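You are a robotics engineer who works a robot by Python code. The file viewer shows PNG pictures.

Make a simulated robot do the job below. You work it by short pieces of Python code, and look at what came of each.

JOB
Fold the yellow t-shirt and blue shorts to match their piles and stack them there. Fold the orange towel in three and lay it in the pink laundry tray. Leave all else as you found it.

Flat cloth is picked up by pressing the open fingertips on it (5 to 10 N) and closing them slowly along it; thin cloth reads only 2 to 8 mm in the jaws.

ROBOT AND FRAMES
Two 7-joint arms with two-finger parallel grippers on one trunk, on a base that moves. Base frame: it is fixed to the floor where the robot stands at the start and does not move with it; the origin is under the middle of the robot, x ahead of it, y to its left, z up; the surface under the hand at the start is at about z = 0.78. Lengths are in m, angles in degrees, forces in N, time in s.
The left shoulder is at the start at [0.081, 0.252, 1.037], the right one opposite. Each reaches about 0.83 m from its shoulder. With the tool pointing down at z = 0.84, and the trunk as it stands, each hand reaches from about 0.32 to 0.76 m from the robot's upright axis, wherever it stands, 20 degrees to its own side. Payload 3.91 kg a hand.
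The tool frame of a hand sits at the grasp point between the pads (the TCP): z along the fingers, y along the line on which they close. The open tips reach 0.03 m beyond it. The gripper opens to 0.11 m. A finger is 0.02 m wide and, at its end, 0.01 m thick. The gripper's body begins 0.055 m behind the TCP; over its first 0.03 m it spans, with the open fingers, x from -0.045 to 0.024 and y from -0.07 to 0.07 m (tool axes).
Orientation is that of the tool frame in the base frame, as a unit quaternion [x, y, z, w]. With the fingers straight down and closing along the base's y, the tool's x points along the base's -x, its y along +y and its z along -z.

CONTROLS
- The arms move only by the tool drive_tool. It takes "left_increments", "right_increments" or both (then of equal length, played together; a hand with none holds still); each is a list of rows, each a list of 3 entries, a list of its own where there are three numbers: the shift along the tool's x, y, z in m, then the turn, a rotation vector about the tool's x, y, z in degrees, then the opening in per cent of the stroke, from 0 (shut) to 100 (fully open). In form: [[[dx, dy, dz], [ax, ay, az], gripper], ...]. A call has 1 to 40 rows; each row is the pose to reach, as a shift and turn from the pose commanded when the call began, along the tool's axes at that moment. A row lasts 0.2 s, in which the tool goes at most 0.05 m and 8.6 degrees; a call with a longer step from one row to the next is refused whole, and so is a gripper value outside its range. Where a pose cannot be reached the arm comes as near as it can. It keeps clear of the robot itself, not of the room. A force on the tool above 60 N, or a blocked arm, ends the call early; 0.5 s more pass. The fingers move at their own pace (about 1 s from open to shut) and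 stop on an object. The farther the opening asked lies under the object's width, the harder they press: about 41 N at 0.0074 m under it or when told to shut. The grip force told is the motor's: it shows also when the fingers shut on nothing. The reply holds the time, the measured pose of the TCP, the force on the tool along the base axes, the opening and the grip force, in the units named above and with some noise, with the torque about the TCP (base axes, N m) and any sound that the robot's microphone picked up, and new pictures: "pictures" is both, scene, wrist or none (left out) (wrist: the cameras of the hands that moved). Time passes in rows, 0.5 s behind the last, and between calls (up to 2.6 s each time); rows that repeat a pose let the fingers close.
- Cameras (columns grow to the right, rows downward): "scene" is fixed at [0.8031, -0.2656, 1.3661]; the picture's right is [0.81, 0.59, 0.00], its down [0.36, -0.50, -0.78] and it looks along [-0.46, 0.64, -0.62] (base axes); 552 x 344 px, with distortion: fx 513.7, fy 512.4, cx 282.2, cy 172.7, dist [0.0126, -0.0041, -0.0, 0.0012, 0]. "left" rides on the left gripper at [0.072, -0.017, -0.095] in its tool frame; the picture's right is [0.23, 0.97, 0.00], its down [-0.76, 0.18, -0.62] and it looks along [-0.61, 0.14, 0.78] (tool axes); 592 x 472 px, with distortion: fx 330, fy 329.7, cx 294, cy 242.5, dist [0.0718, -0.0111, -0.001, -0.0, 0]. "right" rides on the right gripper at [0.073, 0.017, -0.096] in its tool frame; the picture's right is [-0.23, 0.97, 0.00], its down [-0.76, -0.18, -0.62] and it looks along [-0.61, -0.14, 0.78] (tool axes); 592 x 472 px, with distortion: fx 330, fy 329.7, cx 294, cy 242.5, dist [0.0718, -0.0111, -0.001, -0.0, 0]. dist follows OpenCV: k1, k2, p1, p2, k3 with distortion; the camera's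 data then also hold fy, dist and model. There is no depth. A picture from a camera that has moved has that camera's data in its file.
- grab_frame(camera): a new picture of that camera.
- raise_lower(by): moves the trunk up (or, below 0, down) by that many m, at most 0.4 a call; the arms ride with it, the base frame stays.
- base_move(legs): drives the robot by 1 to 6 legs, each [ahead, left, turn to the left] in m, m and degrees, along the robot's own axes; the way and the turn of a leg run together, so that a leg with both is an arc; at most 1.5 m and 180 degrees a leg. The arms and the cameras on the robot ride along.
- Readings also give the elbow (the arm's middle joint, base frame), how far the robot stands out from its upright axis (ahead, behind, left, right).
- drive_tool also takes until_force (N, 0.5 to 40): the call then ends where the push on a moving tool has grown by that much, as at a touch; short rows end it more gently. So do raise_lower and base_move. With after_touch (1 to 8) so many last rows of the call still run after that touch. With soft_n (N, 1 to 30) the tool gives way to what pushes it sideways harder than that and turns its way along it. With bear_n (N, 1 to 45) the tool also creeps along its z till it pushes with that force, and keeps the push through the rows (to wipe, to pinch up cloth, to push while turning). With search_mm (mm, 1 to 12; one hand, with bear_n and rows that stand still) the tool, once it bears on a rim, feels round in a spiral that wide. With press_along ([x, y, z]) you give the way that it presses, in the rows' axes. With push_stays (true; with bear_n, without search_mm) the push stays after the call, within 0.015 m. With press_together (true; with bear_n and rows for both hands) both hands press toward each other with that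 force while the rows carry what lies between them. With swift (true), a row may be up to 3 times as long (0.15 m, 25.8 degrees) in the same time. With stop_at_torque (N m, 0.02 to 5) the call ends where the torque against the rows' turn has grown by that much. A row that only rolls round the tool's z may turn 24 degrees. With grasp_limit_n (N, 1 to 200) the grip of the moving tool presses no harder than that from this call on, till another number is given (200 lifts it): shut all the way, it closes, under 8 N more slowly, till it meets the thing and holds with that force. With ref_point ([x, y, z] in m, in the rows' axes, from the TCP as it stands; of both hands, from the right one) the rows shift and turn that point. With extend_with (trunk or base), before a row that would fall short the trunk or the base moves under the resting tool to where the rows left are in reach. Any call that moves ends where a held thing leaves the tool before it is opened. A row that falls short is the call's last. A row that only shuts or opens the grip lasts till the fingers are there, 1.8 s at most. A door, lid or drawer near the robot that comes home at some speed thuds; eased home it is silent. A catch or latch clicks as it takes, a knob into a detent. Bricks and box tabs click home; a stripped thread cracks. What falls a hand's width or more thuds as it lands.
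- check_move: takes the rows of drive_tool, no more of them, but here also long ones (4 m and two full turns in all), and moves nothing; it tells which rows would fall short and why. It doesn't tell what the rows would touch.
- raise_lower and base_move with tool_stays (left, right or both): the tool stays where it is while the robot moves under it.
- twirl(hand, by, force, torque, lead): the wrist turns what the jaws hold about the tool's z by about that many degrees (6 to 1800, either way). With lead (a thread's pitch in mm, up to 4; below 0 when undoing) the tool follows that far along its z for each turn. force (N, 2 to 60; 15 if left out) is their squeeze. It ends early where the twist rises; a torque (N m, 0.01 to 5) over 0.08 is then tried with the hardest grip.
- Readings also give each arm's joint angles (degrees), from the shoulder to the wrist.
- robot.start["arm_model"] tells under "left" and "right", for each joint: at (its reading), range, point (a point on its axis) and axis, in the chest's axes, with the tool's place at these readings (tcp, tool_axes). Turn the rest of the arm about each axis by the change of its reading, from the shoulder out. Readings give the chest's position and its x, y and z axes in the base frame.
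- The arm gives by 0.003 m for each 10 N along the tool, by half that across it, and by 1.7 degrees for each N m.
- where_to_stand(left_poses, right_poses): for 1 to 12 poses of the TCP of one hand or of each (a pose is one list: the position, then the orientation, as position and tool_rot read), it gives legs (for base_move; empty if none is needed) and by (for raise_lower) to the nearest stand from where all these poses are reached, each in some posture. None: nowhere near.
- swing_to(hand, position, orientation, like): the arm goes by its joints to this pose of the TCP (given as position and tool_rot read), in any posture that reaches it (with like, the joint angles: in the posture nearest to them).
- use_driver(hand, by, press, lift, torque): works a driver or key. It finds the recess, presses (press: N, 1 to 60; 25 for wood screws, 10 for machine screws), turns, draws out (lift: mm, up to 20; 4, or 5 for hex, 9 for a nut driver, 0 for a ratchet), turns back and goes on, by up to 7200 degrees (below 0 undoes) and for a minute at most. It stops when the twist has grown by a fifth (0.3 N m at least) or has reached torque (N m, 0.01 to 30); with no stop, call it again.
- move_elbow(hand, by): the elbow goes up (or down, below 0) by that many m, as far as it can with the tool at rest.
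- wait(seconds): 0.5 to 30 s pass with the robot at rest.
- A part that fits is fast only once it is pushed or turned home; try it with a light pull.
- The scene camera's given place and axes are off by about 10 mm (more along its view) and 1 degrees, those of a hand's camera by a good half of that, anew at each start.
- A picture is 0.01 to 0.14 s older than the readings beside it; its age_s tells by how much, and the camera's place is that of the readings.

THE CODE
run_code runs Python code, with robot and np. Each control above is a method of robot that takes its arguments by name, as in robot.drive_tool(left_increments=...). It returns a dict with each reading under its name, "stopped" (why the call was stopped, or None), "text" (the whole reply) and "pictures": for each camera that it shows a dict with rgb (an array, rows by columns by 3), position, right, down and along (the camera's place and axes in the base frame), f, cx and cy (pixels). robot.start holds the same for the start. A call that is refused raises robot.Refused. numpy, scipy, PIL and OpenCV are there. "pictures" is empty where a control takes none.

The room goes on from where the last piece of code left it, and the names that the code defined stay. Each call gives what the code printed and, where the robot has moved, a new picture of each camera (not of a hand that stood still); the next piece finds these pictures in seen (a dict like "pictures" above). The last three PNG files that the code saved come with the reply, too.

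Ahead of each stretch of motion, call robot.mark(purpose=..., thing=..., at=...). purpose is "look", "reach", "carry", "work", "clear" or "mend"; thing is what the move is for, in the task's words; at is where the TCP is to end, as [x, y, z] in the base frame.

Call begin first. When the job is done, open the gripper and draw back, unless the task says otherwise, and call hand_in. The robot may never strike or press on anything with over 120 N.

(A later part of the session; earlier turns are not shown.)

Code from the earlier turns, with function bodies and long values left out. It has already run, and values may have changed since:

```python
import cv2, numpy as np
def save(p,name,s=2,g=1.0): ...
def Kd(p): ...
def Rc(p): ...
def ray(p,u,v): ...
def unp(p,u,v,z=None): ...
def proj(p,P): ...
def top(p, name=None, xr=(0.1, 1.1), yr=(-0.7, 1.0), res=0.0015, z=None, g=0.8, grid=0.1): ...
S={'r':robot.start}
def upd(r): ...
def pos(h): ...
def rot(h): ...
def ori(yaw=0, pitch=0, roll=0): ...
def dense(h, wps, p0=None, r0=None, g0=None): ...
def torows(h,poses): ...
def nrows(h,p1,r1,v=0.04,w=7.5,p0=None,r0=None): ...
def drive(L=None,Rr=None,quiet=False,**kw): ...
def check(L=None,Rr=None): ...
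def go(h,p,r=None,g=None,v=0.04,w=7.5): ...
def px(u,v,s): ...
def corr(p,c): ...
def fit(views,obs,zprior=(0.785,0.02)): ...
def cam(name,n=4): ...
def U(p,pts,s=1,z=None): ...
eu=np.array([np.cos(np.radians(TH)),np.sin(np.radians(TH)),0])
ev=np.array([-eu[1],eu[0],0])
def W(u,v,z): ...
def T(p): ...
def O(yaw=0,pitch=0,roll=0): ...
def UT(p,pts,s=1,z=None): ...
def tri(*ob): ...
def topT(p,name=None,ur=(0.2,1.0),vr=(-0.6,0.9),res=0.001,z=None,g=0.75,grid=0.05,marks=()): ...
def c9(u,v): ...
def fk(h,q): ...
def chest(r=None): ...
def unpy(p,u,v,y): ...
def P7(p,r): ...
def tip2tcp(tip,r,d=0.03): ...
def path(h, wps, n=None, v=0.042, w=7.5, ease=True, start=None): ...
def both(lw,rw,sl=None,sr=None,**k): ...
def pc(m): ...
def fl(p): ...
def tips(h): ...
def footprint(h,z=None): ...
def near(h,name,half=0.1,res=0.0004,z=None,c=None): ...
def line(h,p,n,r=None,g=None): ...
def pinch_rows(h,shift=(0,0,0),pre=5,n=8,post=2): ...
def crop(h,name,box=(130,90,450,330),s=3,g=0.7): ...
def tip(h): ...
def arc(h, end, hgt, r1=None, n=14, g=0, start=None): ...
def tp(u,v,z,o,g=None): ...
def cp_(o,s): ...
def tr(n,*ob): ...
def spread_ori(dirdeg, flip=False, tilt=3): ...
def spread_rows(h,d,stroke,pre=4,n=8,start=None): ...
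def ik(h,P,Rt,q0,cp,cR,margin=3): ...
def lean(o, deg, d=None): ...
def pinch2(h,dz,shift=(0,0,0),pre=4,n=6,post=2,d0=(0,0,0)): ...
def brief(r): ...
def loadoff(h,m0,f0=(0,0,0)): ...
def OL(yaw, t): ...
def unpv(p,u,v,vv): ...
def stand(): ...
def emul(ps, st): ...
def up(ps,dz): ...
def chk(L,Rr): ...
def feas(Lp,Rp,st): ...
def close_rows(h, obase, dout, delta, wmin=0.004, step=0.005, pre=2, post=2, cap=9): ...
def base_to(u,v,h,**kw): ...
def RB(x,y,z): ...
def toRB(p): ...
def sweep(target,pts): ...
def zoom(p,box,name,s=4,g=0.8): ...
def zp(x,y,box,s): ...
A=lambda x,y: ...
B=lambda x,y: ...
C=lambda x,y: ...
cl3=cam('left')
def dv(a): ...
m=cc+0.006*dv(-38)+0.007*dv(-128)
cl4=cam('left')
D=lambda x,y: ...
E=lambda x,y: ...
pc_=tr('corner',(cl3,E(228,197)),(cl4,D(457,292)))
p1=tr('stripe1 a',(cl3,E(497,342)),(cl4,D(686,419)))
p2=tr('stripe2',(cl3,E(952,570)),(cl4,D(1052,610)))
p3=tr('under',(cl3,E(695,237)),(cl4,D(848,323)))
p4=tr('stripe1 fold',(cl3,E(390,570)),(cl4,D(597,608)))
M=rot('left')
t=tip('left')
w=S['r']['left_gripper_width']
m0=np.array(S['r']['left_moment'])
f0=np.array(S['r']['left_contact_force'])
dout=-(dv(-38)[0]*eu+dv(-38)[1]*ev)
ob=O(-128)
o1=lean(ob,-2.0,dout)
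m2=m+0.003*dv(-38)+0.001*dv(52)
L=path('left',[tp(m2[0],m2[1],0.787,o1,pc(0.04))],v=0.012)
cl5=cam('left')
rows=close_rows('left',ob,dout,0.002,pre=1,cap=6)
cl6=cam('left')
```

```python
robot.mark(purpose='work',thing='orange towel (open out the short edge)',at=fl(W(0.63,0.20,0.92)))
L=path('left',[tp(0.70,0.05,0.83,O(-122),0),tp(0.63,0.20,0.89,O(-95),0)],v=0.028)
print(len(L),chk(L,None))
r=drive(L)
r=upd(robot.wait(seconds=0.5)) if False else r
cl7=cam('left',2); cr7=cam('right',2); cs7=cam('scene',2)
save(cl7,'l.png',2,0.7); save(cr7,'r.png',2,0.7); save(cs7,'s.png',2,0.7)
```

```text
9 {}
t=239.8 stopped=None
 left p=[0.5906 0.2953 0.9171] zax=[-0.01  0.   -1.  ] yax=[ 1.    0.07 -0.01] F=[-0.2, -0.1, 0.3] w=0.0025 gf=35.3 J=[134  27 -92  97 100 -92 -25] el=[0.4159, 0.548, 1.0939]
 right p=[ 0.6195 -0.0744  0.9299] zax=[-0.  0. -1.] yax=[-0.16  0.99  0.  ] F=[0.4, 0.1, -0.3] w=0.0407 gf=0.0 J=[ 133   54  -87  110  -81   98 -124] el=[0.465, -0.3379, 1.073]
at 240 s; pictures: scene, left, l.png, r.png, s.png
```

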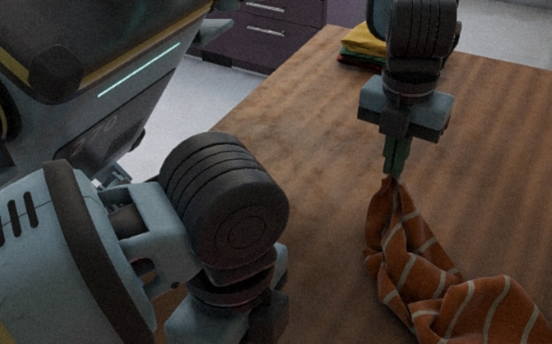

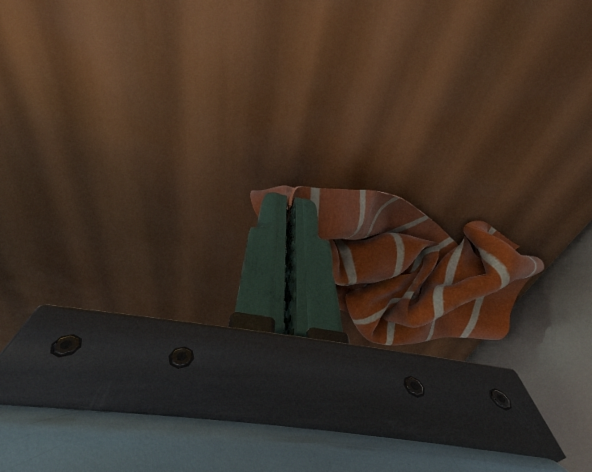

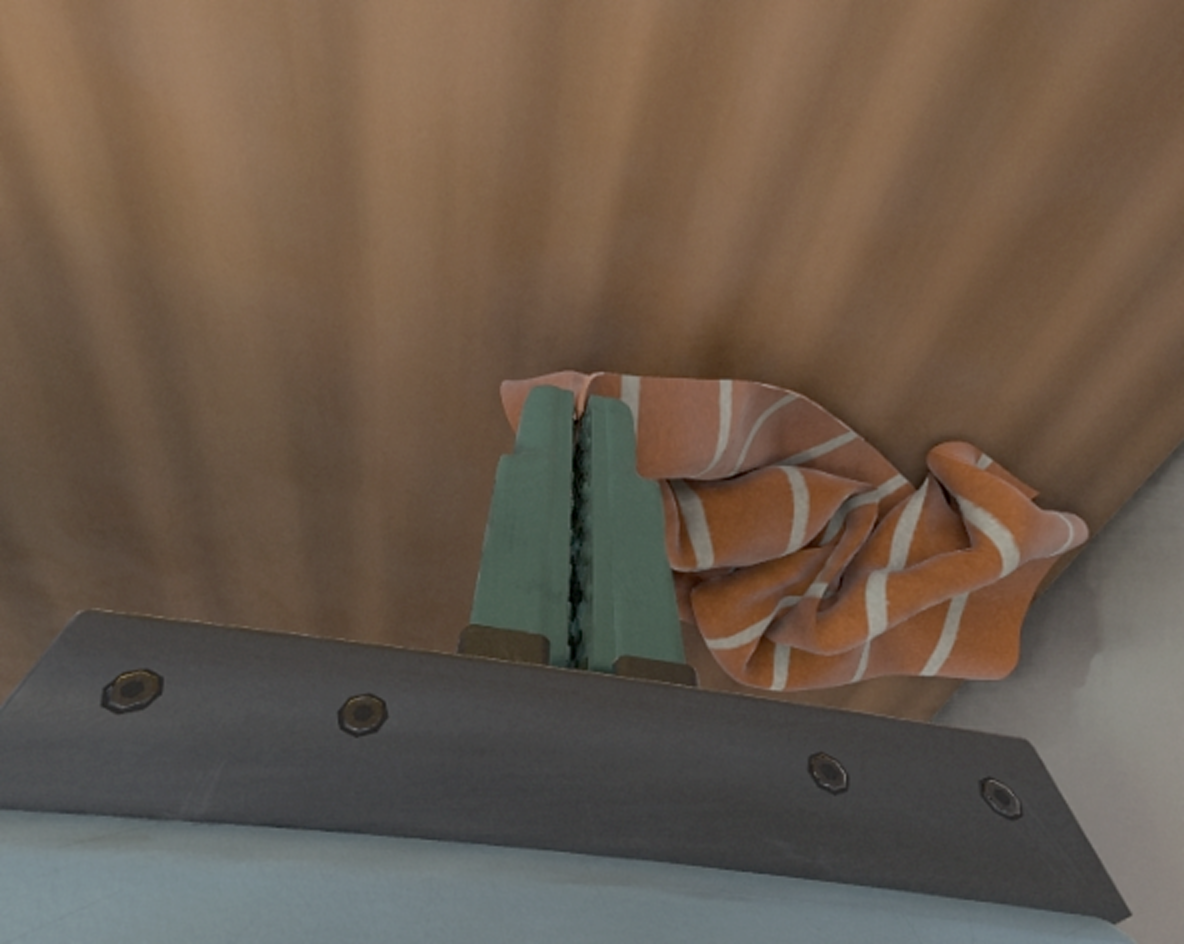

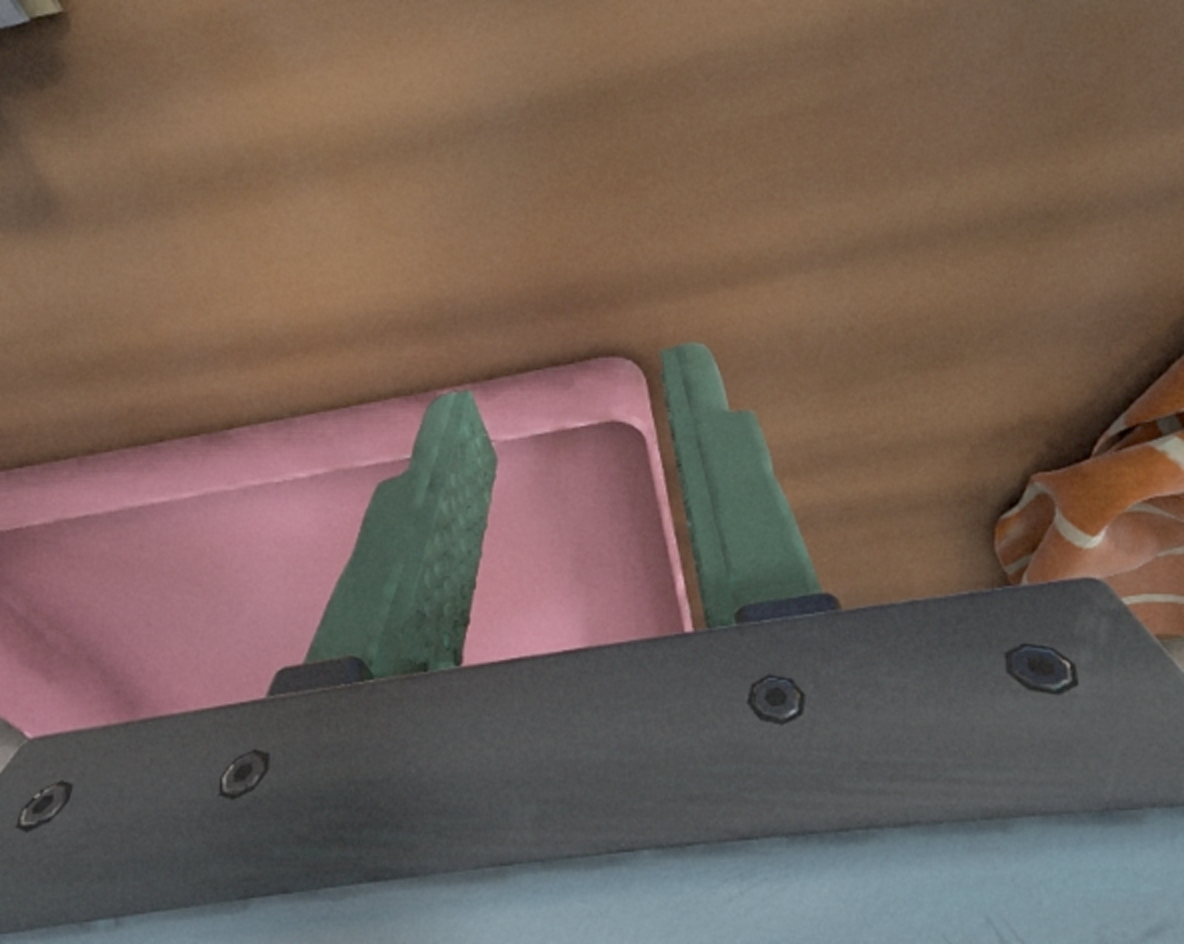

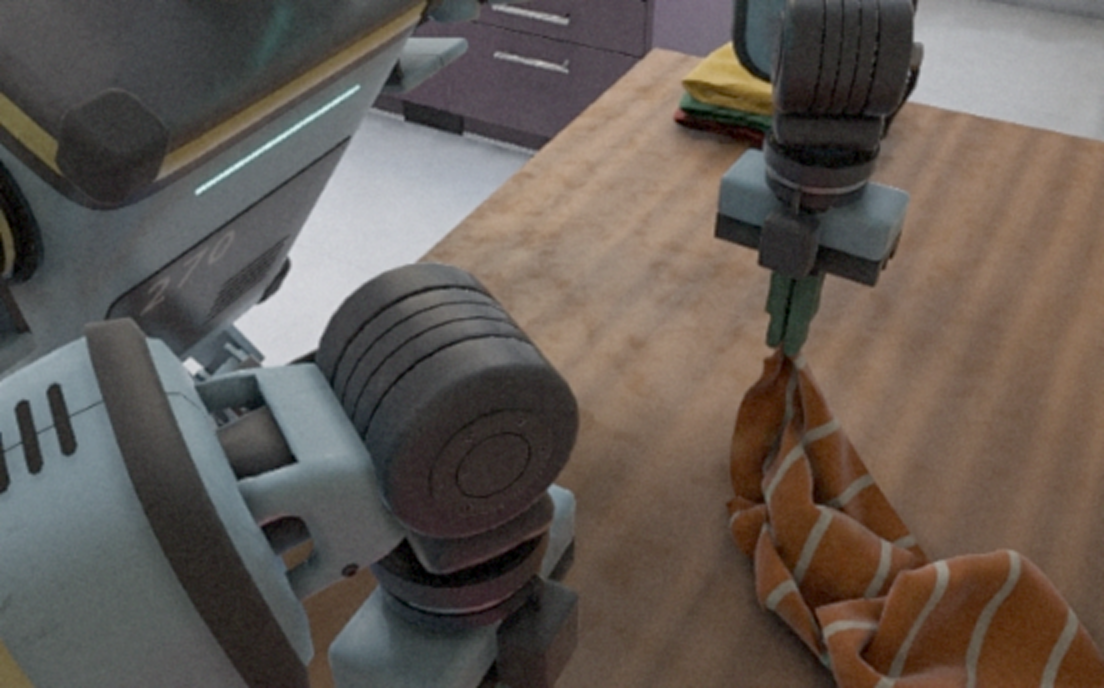

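```python
cl7=cam('left',6); cs7=cam('scene',8); cr7=cam('right',4)
zoom(cs7,(340,160,520,344),'a.png',6,0.55)
zoom(cl7,(230,160,560,360),'b.png',4,0.6)
topT(cs7,'c.png',ur=(0.5,0.95),vr=(-0.1,0.35),res=0.0005,z=0.785,g=0.6)
```

```text
at 240 s; pictures: a.png, b.png, c.png
```

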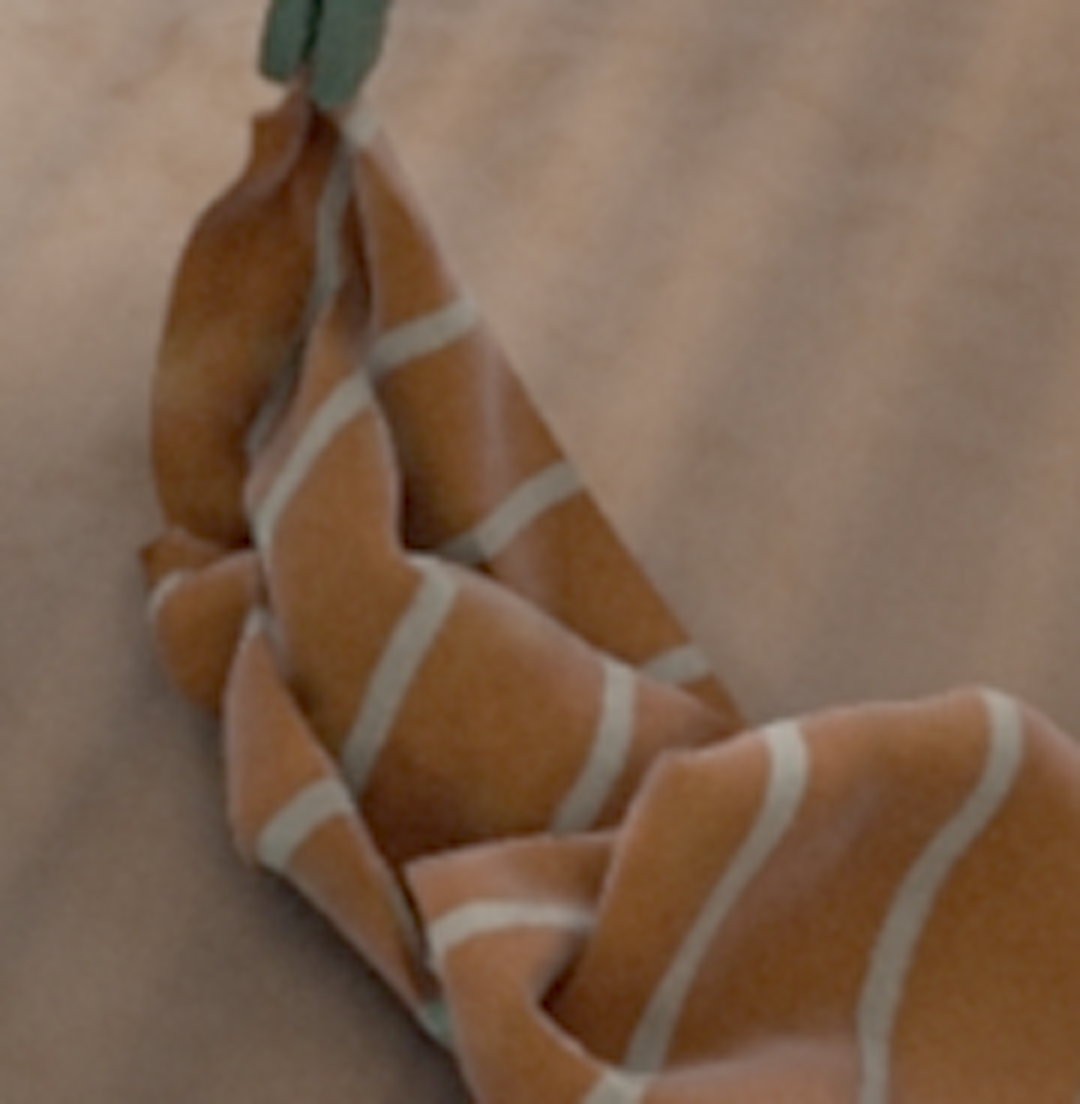

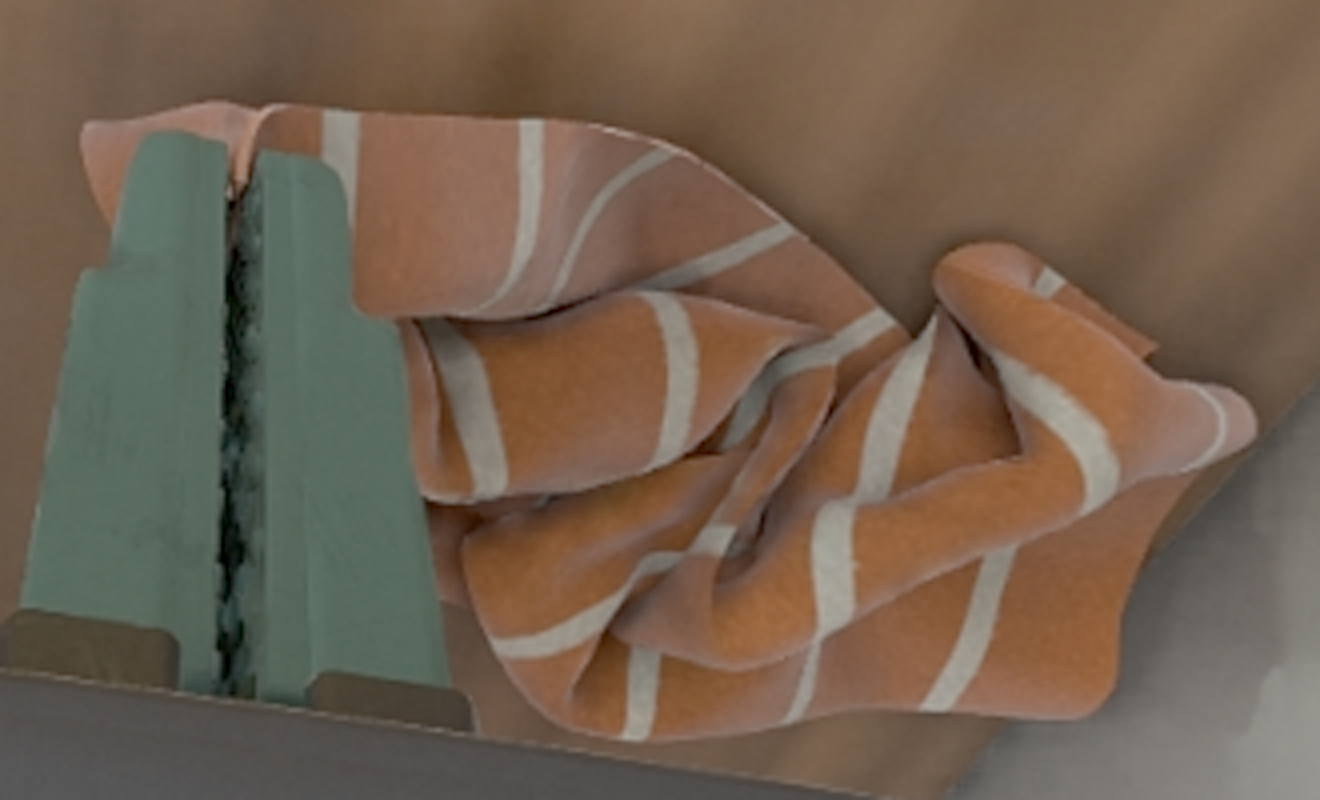

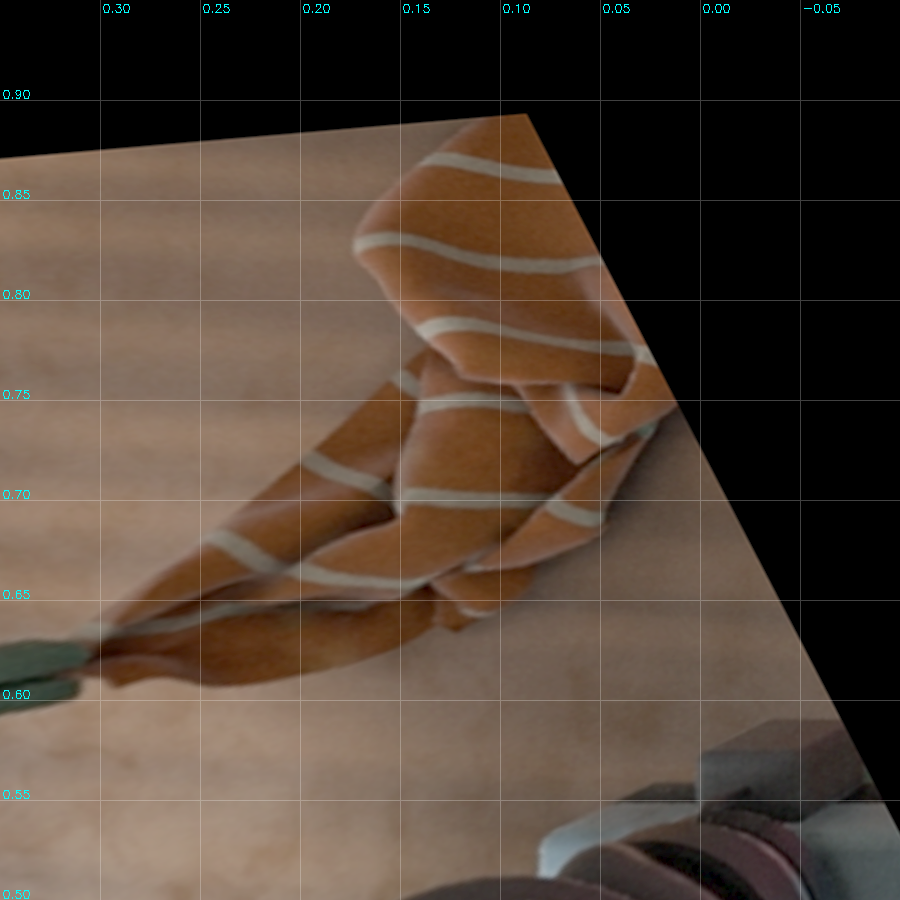

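```python
robot.mark(purpose='reach',thing='orange towel (second corner)',at=fl(W(0.62,0.16,0.87)))
oL=lean(O(-90),25); oR=lean(O(-90),45,ev)
L,Rr=both([tp(0.63,0.23,1.09,oL,0)],[tp(0.60,0.01,0.91,oR,pc(0.05))])
print(len(L),chk(L,Rr))
```

```text
14 {}
at 240 s; pictures: scene
```

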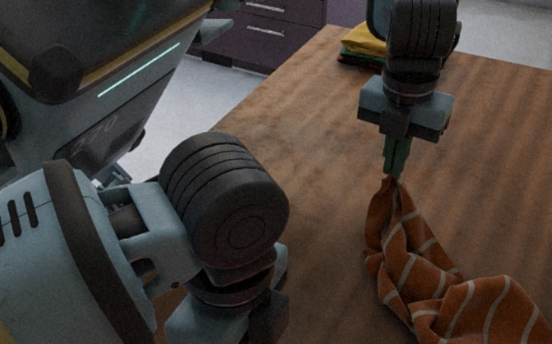

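```python
r=drive(L,Rr); print(T(r['right_elbow']))
cs8=cam('scene',6); cl8=cam('left',3); cr8=cam('right',3)
save(cl8,'l.png',2,0.7); save(cr8,'r.png',2,0.7); zoom(cs8,(300,0,552,344),'s.png',3,0.6)
```

```text
t=243.3 stopped=None
 left p=[0.5736 0.3242 1.1175] zax=[ 0.42  0.07 -0.91] yax=[0.89 0.14 0.42] F=[-0.1, 0.0, 0.2] w=0.0023 gf=35.3 J=[154  33 -83 104  97 -99 -19] el=[0.3589, 0.571, 1.1921]
 right p=[0.5941 0.0829 0.9311] zax=[-0.12  0.7  -0.71] yax=[ 0.99  0.16 -0.  ] F=[2.4, -0.9, -2.2] w=0.0497 gf=0.0 J=[124  51 -86 111 -63  56 -37] el=[0.478, -0.325, 1.044]
[ 0.42127383 -0.39577438  1.044     ]
at 244 s; pictures: scene, right, left, l.png, r.png, s.png
```

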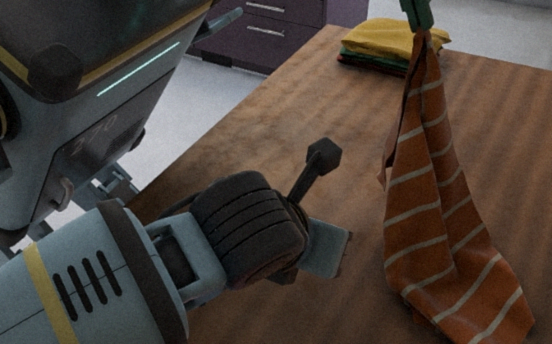

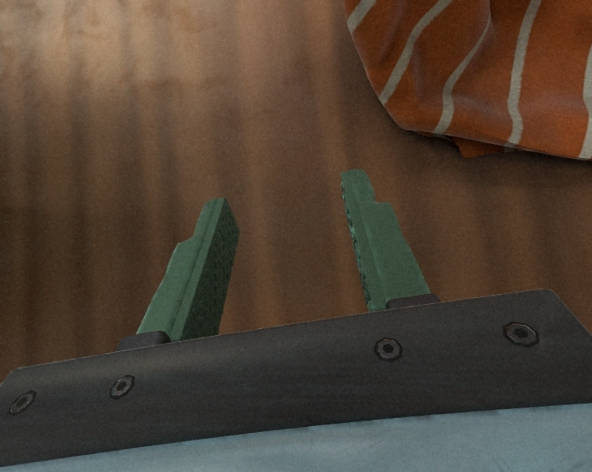

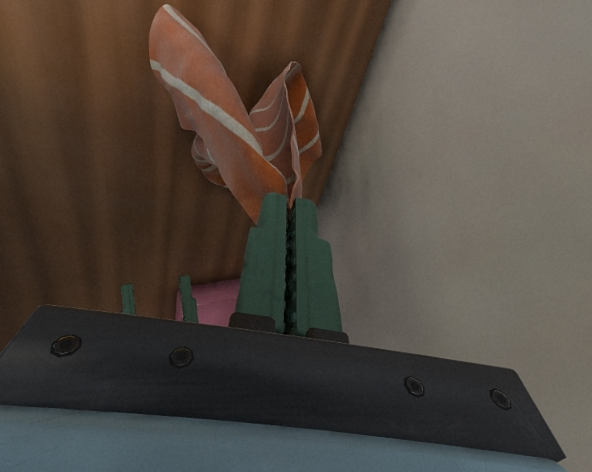

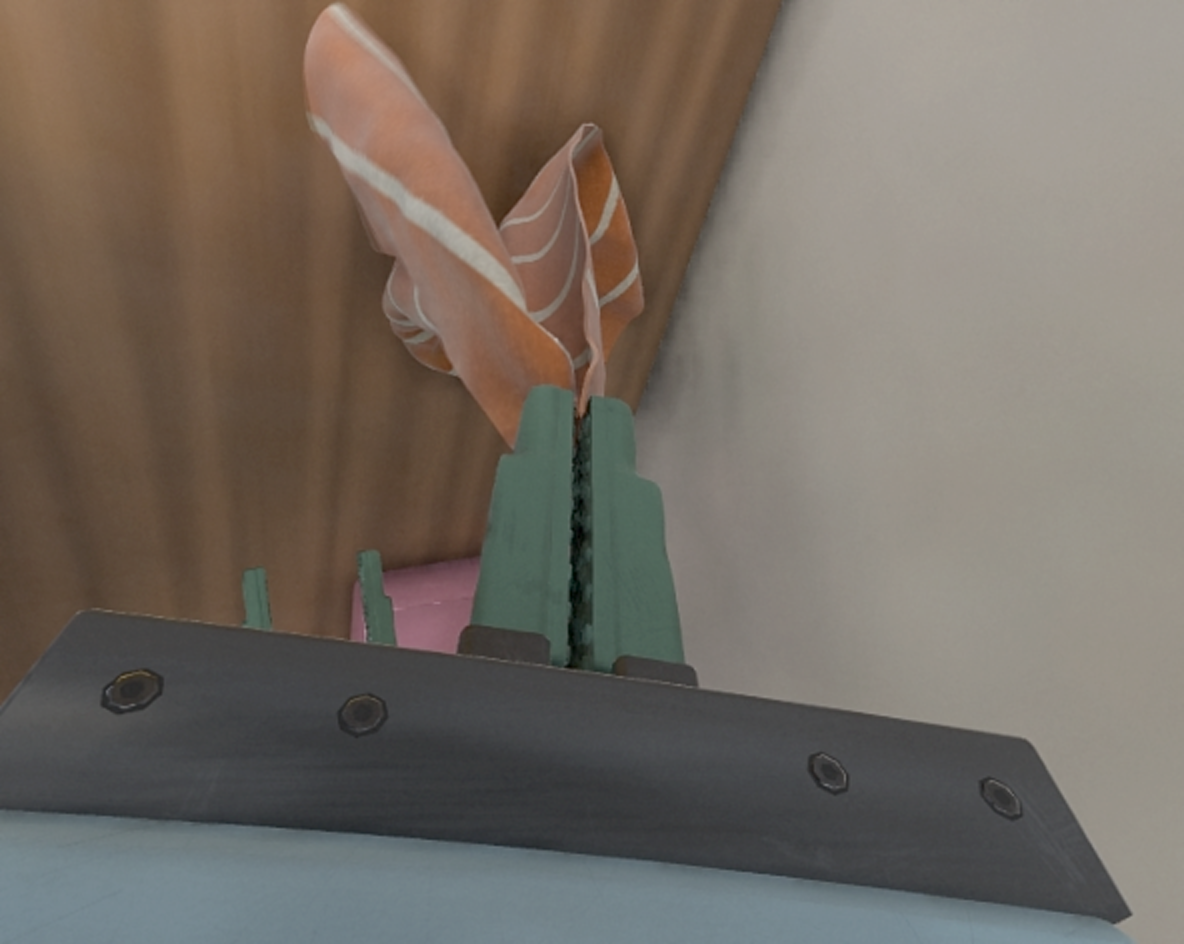

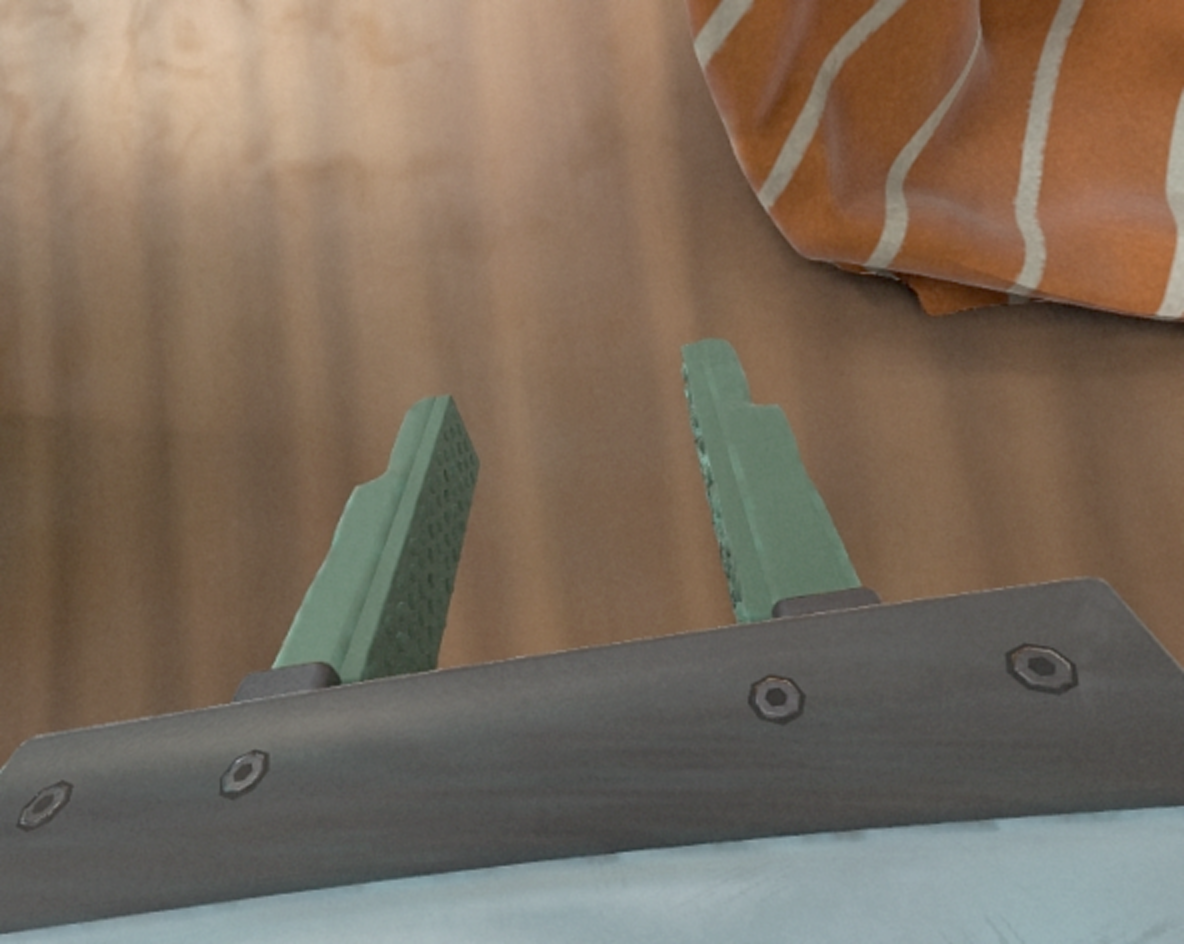

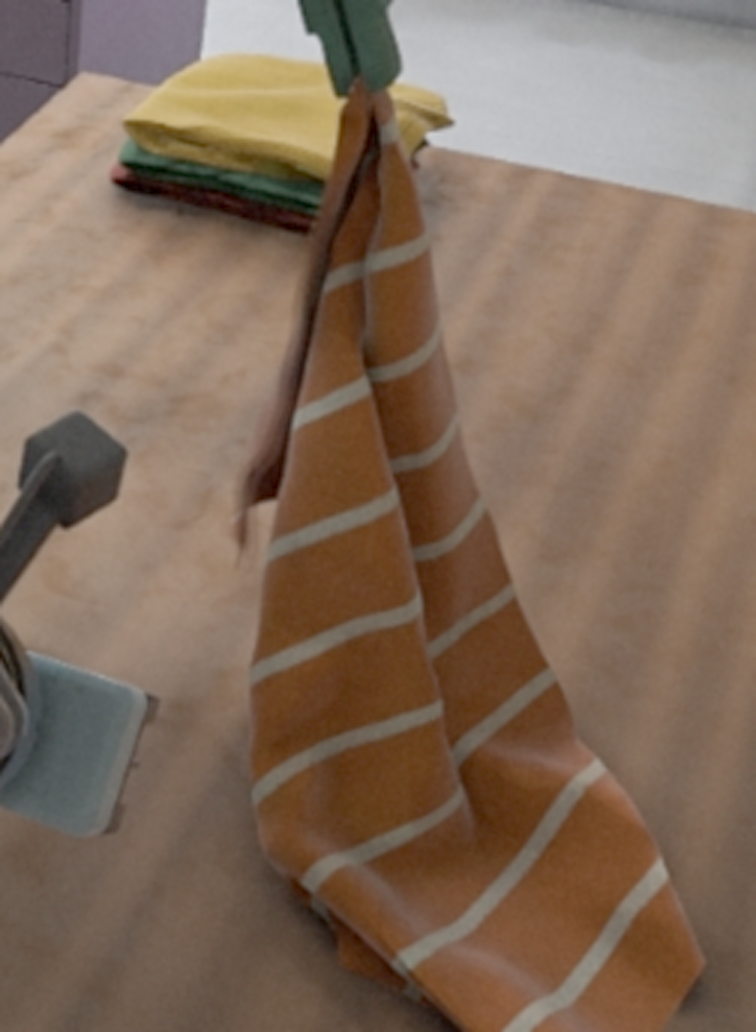

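```python
cs8=cam('scene',8); cl8=cam('left',6); cr8=cam('right',3)
zoom(cs8,(350,90,450,230),'a.png',8,0.55); zoom(cl8,(130,0,340,240),'b.png',5,0.7)
print(T(cl8['position']),T(tip('left')))
```

```text
[0.55948546 0.3046199  1.20146471] [0.62997416 0.23055422 1.09033028]
at 246 s; pictures: a.png, b.png
```

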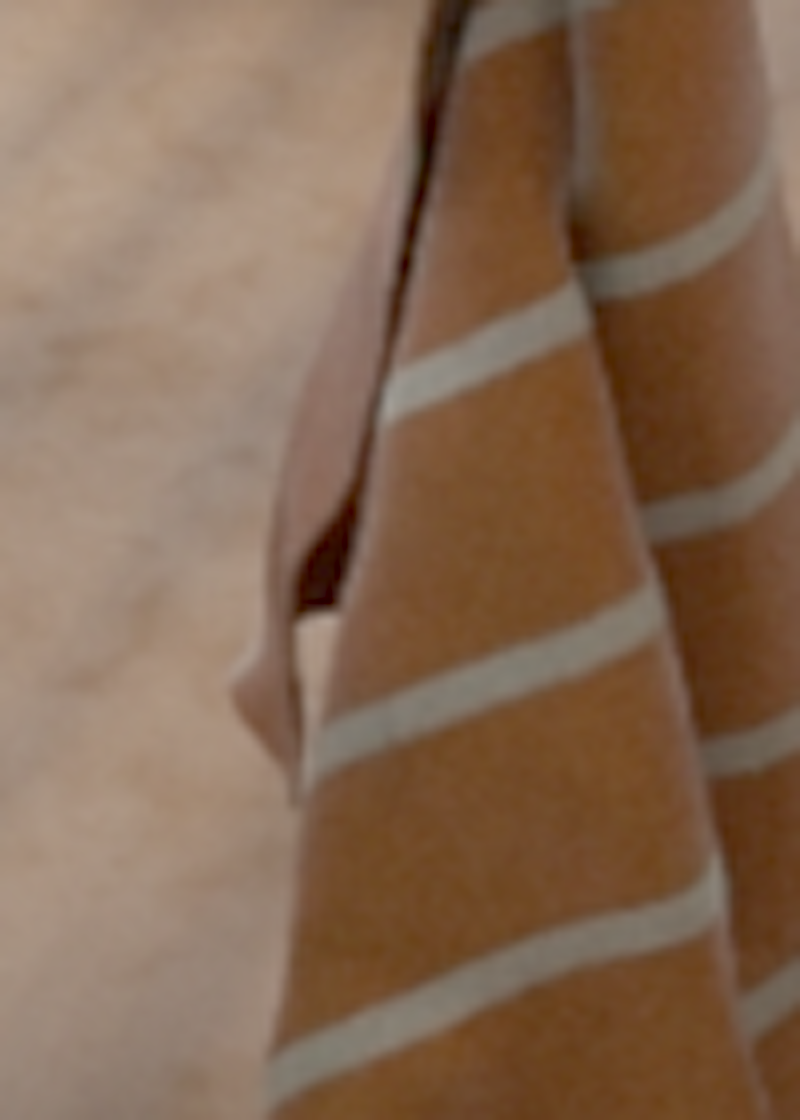

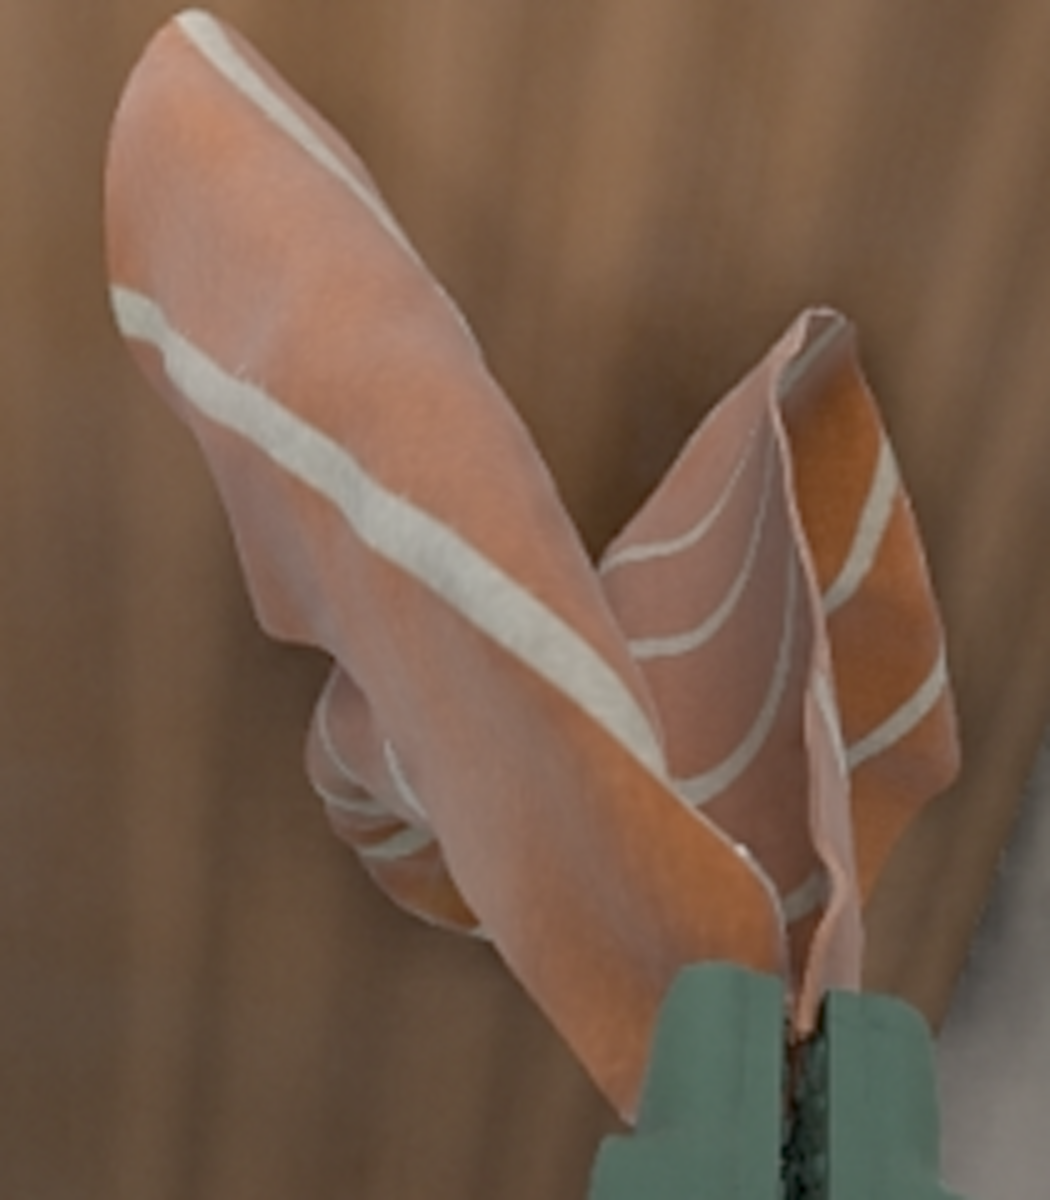

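```python
F_=lambda x,y: zp(x,y,(350,90),8); H_=lambda x,y: zp(x,y,(130,0),5)
pd=tr('d',(cs8,F_(296,805)),(cl8,H_(265,635)))
tr('bump/stripe1 end',(cs8,F_(232,680)),(cl8,H_(113,310)))
tr('bump2',(cs8,F_(232,680)),(cl8,H_(190,420)))
tr('fold bottom',(cs8,F_(300,615)),(cl8,H_(190,12)))
for z in (0.80,0.82,0.84,0.86,0.88,0.90):
    print(z,'scene d',np.round(T(unp(cs8,*F_(296,805),z=z)),3)[:2],'left d',np.round(T(unp(cl8,*H_(265,635),z=z)),3)[:2],'s1',np.round(T(unp(cl8,*H_(113,310),z=z)),3)[:2],'s2',np.round(T(unp(cl8,*H_(190,12),z=z)),3)[:2],'main',np.round(T(unp(cl8,*H_(308,760),z=z)),3)[:2])
print('tip in scene',proj(cs8,tip('left')))
```

```text
d [0.635 0.167 0.87 ] [np.float64(5.7), np.float64(8.3)]
bump/stripe1 end [0.61  0.216 0.854] [np.float64(4.2), np.float64(7.5)]
bump2 [0.617 0.203 0.866] [np.float64(1.8), np.float64(3.1)]
fold bottom [0.619 0.258 0.842] [np.float64(0.4), np.float64(0.8)]
0.8 scene d [0.626 0.251] left d [0.641 0.136] s1 [0.611 0.201] s2 [0.627 0.253] main [0.652 0.105]
0.82 scene d [0.631 0.228] left d [0.637 0.144] s1 [0.609 0.206] s2 [0.624 0.255] main [0.648 0.115]
0.84 scene d [0.635 0.205] left d [0.633 0.153] s1 [0.606 0.211] s2 [0.62  0.258] main [0.643 0.125]
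0.86 scene d [0.64  0.182] left d [0.629 0.161] s1 [0.603 0.216] s2 [0.617 0.26 ] main [0.638 0.135]
0.88 scene d [0.644 0.159] left d [0.625 0.17 ] s1 [0.601 0.221] s2 [0.613 0.263] main [0.634 0.144]
0.9 scene d [0.649 0.136] left d [0.621 0.178] s1 [0.598 0.227] s2 [0.61  0.266] main [0.629 0.154]
tip in scene [417.56759521  25.14716743]
at 246 s; pictures: none, as the robot has not moved
```

```python
oR=lean(O(-90),72,ev)
L,Rr=both([tp(0.55,0.19,1.10,oL,0)],[tp(0.55,0.015,0.885,oR,pc(0.05))],v=0.016,w=5)
print(len(L),chk(L,Rr))
if not chk(L,Rr):
    r=drive(L,Rr); print(T(r['right_elbow']))
```

```text
6 {'left': ([4, 5, 6], "row 4, 5, 6 (row 4: the arm would meet the robot's body; short by 0.003 m and 0.0 degrees; the last pose is in reach with the trunk moved by 0.1 m; with extend_with the robot looks for a place from which the rows are in reach)")}
at 246 s; pictures: scene
```

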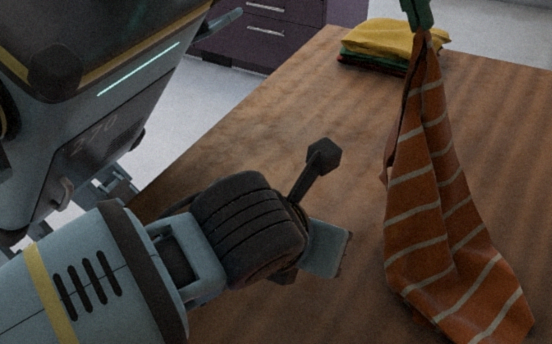

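```python
cs9=cam('scene',6); cl9=cam('left',4); cr9=cam('right',4)
save(cl9,'l.png',2,0.7); save(cr9,'r.png',2,0.7); zoom(cs9,(250,0,552,344),'s.png',3,0.6)
```

```text
at 246 s; pictures: l.png, r.png, s.png
```

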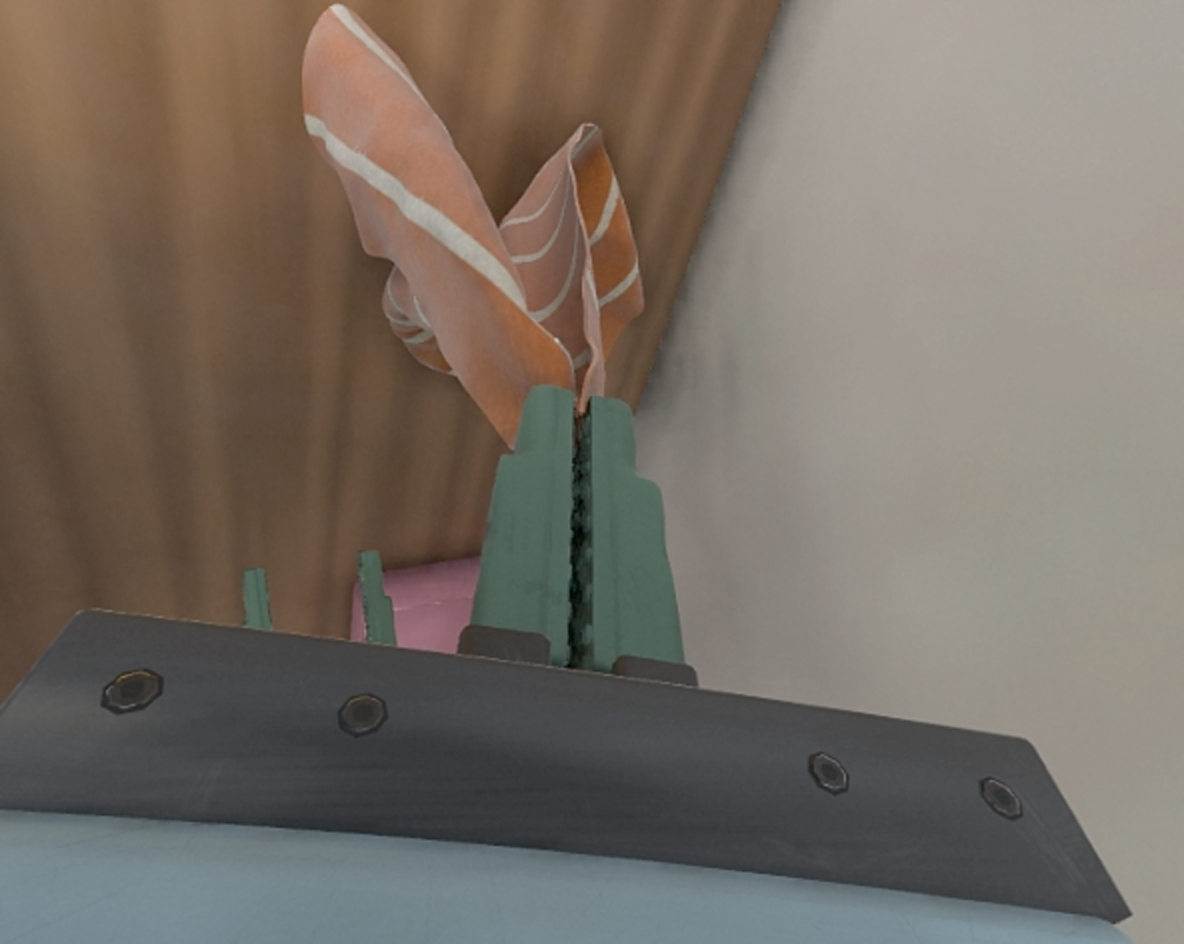

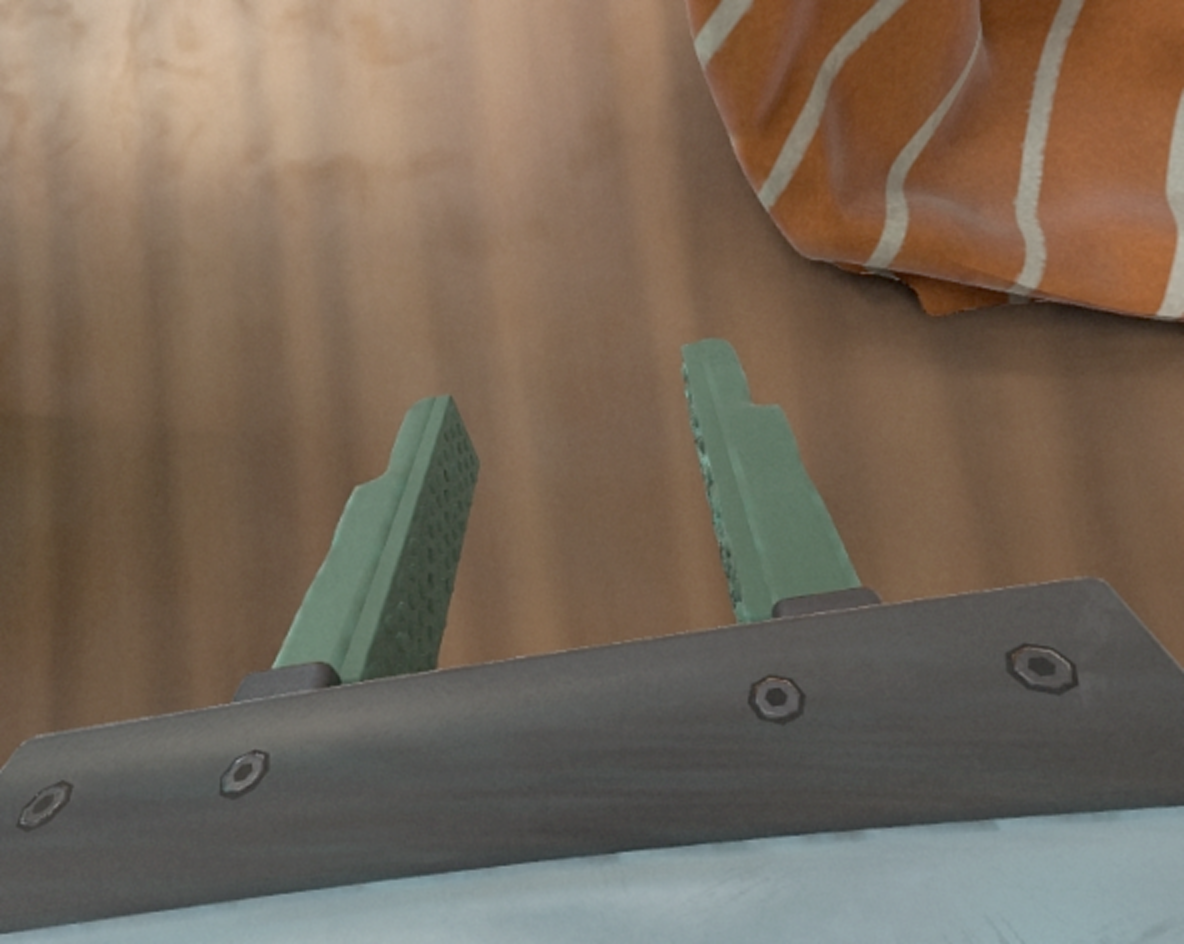

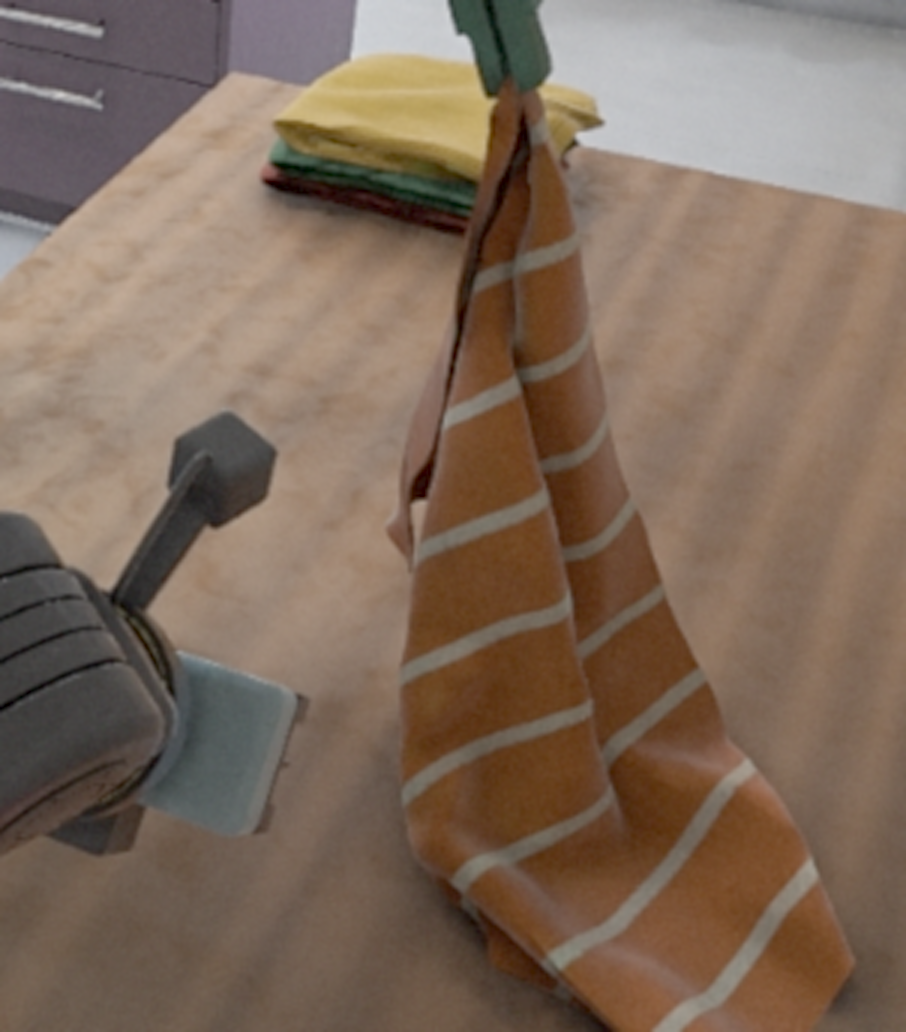

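```python
for (u,v,z) in [(0.55,0.19,1.09),(0.56,0.20,1.09),(0.55,0.22,1.09)]:
  for a,b in [(0,25),(10,25),(15,30),(0,35)]:
    o=lean(lean(O(-90),b,-ev),a)
    L,Rr=both([tp(u,v,z,o,0)],[tp(0.55,0.015,0.885,oR,pc(0.05))],v=0.02,w=6)
    c=chk(L,Rr); print((u,v,z),a,b,len(L),{k:x[0] for k,x in c.items()})
```

```text
(0.55, 0.19, 1.09) 0 25 7 {}
(0.55, 0.19, 1.09) 10 25 6 {}
(0.55, 0.19, 1.09) 15 30 6 {}
(0.55, 0.19, 1.09) 0 35 8 {}
(0.56, 0.2, 1.09) 0 25 7 {}
(0.56, 0.2, 1.09) 10 25 6 {}
(0.56, 0.2, 1.09) 15 30 6 {}
(0.56, 0.2, 1.09) 0 35 8 {}
(0.55, 0.22, 1.09) 0 25 7 {}
(0.55, 0.22, 1.09) 10 25 6 {}
(0.55, 0.22, 1.09) 15 30 6 {}
(0.55, 0.22, 1.09) 0 35 8 {}
at 246 s; pictures: scene
```

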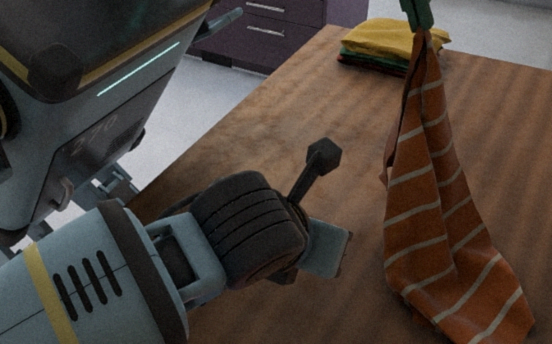

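```python
oL=lean(lean(O(-90),22,-ev),10)
L,Rr=both([tp(0.55,0.195,1.09,oL,0)],[tp(0.55,0.015,0.885,oR,pc(0.05))],v=0.016,w=5)
print(len(L),chk(L,Rr))
if not chk(L,Rr):
    r=drive(L,Rr); print(T(r['right_elbow']))
```

```text
6 {}
t=247.3 stopped=None
 left p=[0.5061 0.2896 1.1178] zax=[ 0.22 -0.35 -0.91] yax=[0.97 0.16 0.17] F=[0.2, 0.1, 0.0] w=0.0023 gf=36.1 J=[148  41 -73 110 116 -89 -14] el=[0.3439, 0.6069, 1.1579]
 right p=[0.5456 0.073  0.8941] zax=[-0.14  0.94 -0.31] yax=[0.99 0.15 0.01] F=[3.3, -1.2, -4.2] w=0.0497 gf=0.0 J=[ 98  62 -76 120 -44  36 -66] el=[0.4199, -0.3741, 0.9671]
[ 0.3562082  -0.43518104  0.9671    ]
at 247 s; pictures: scene, right, left
```

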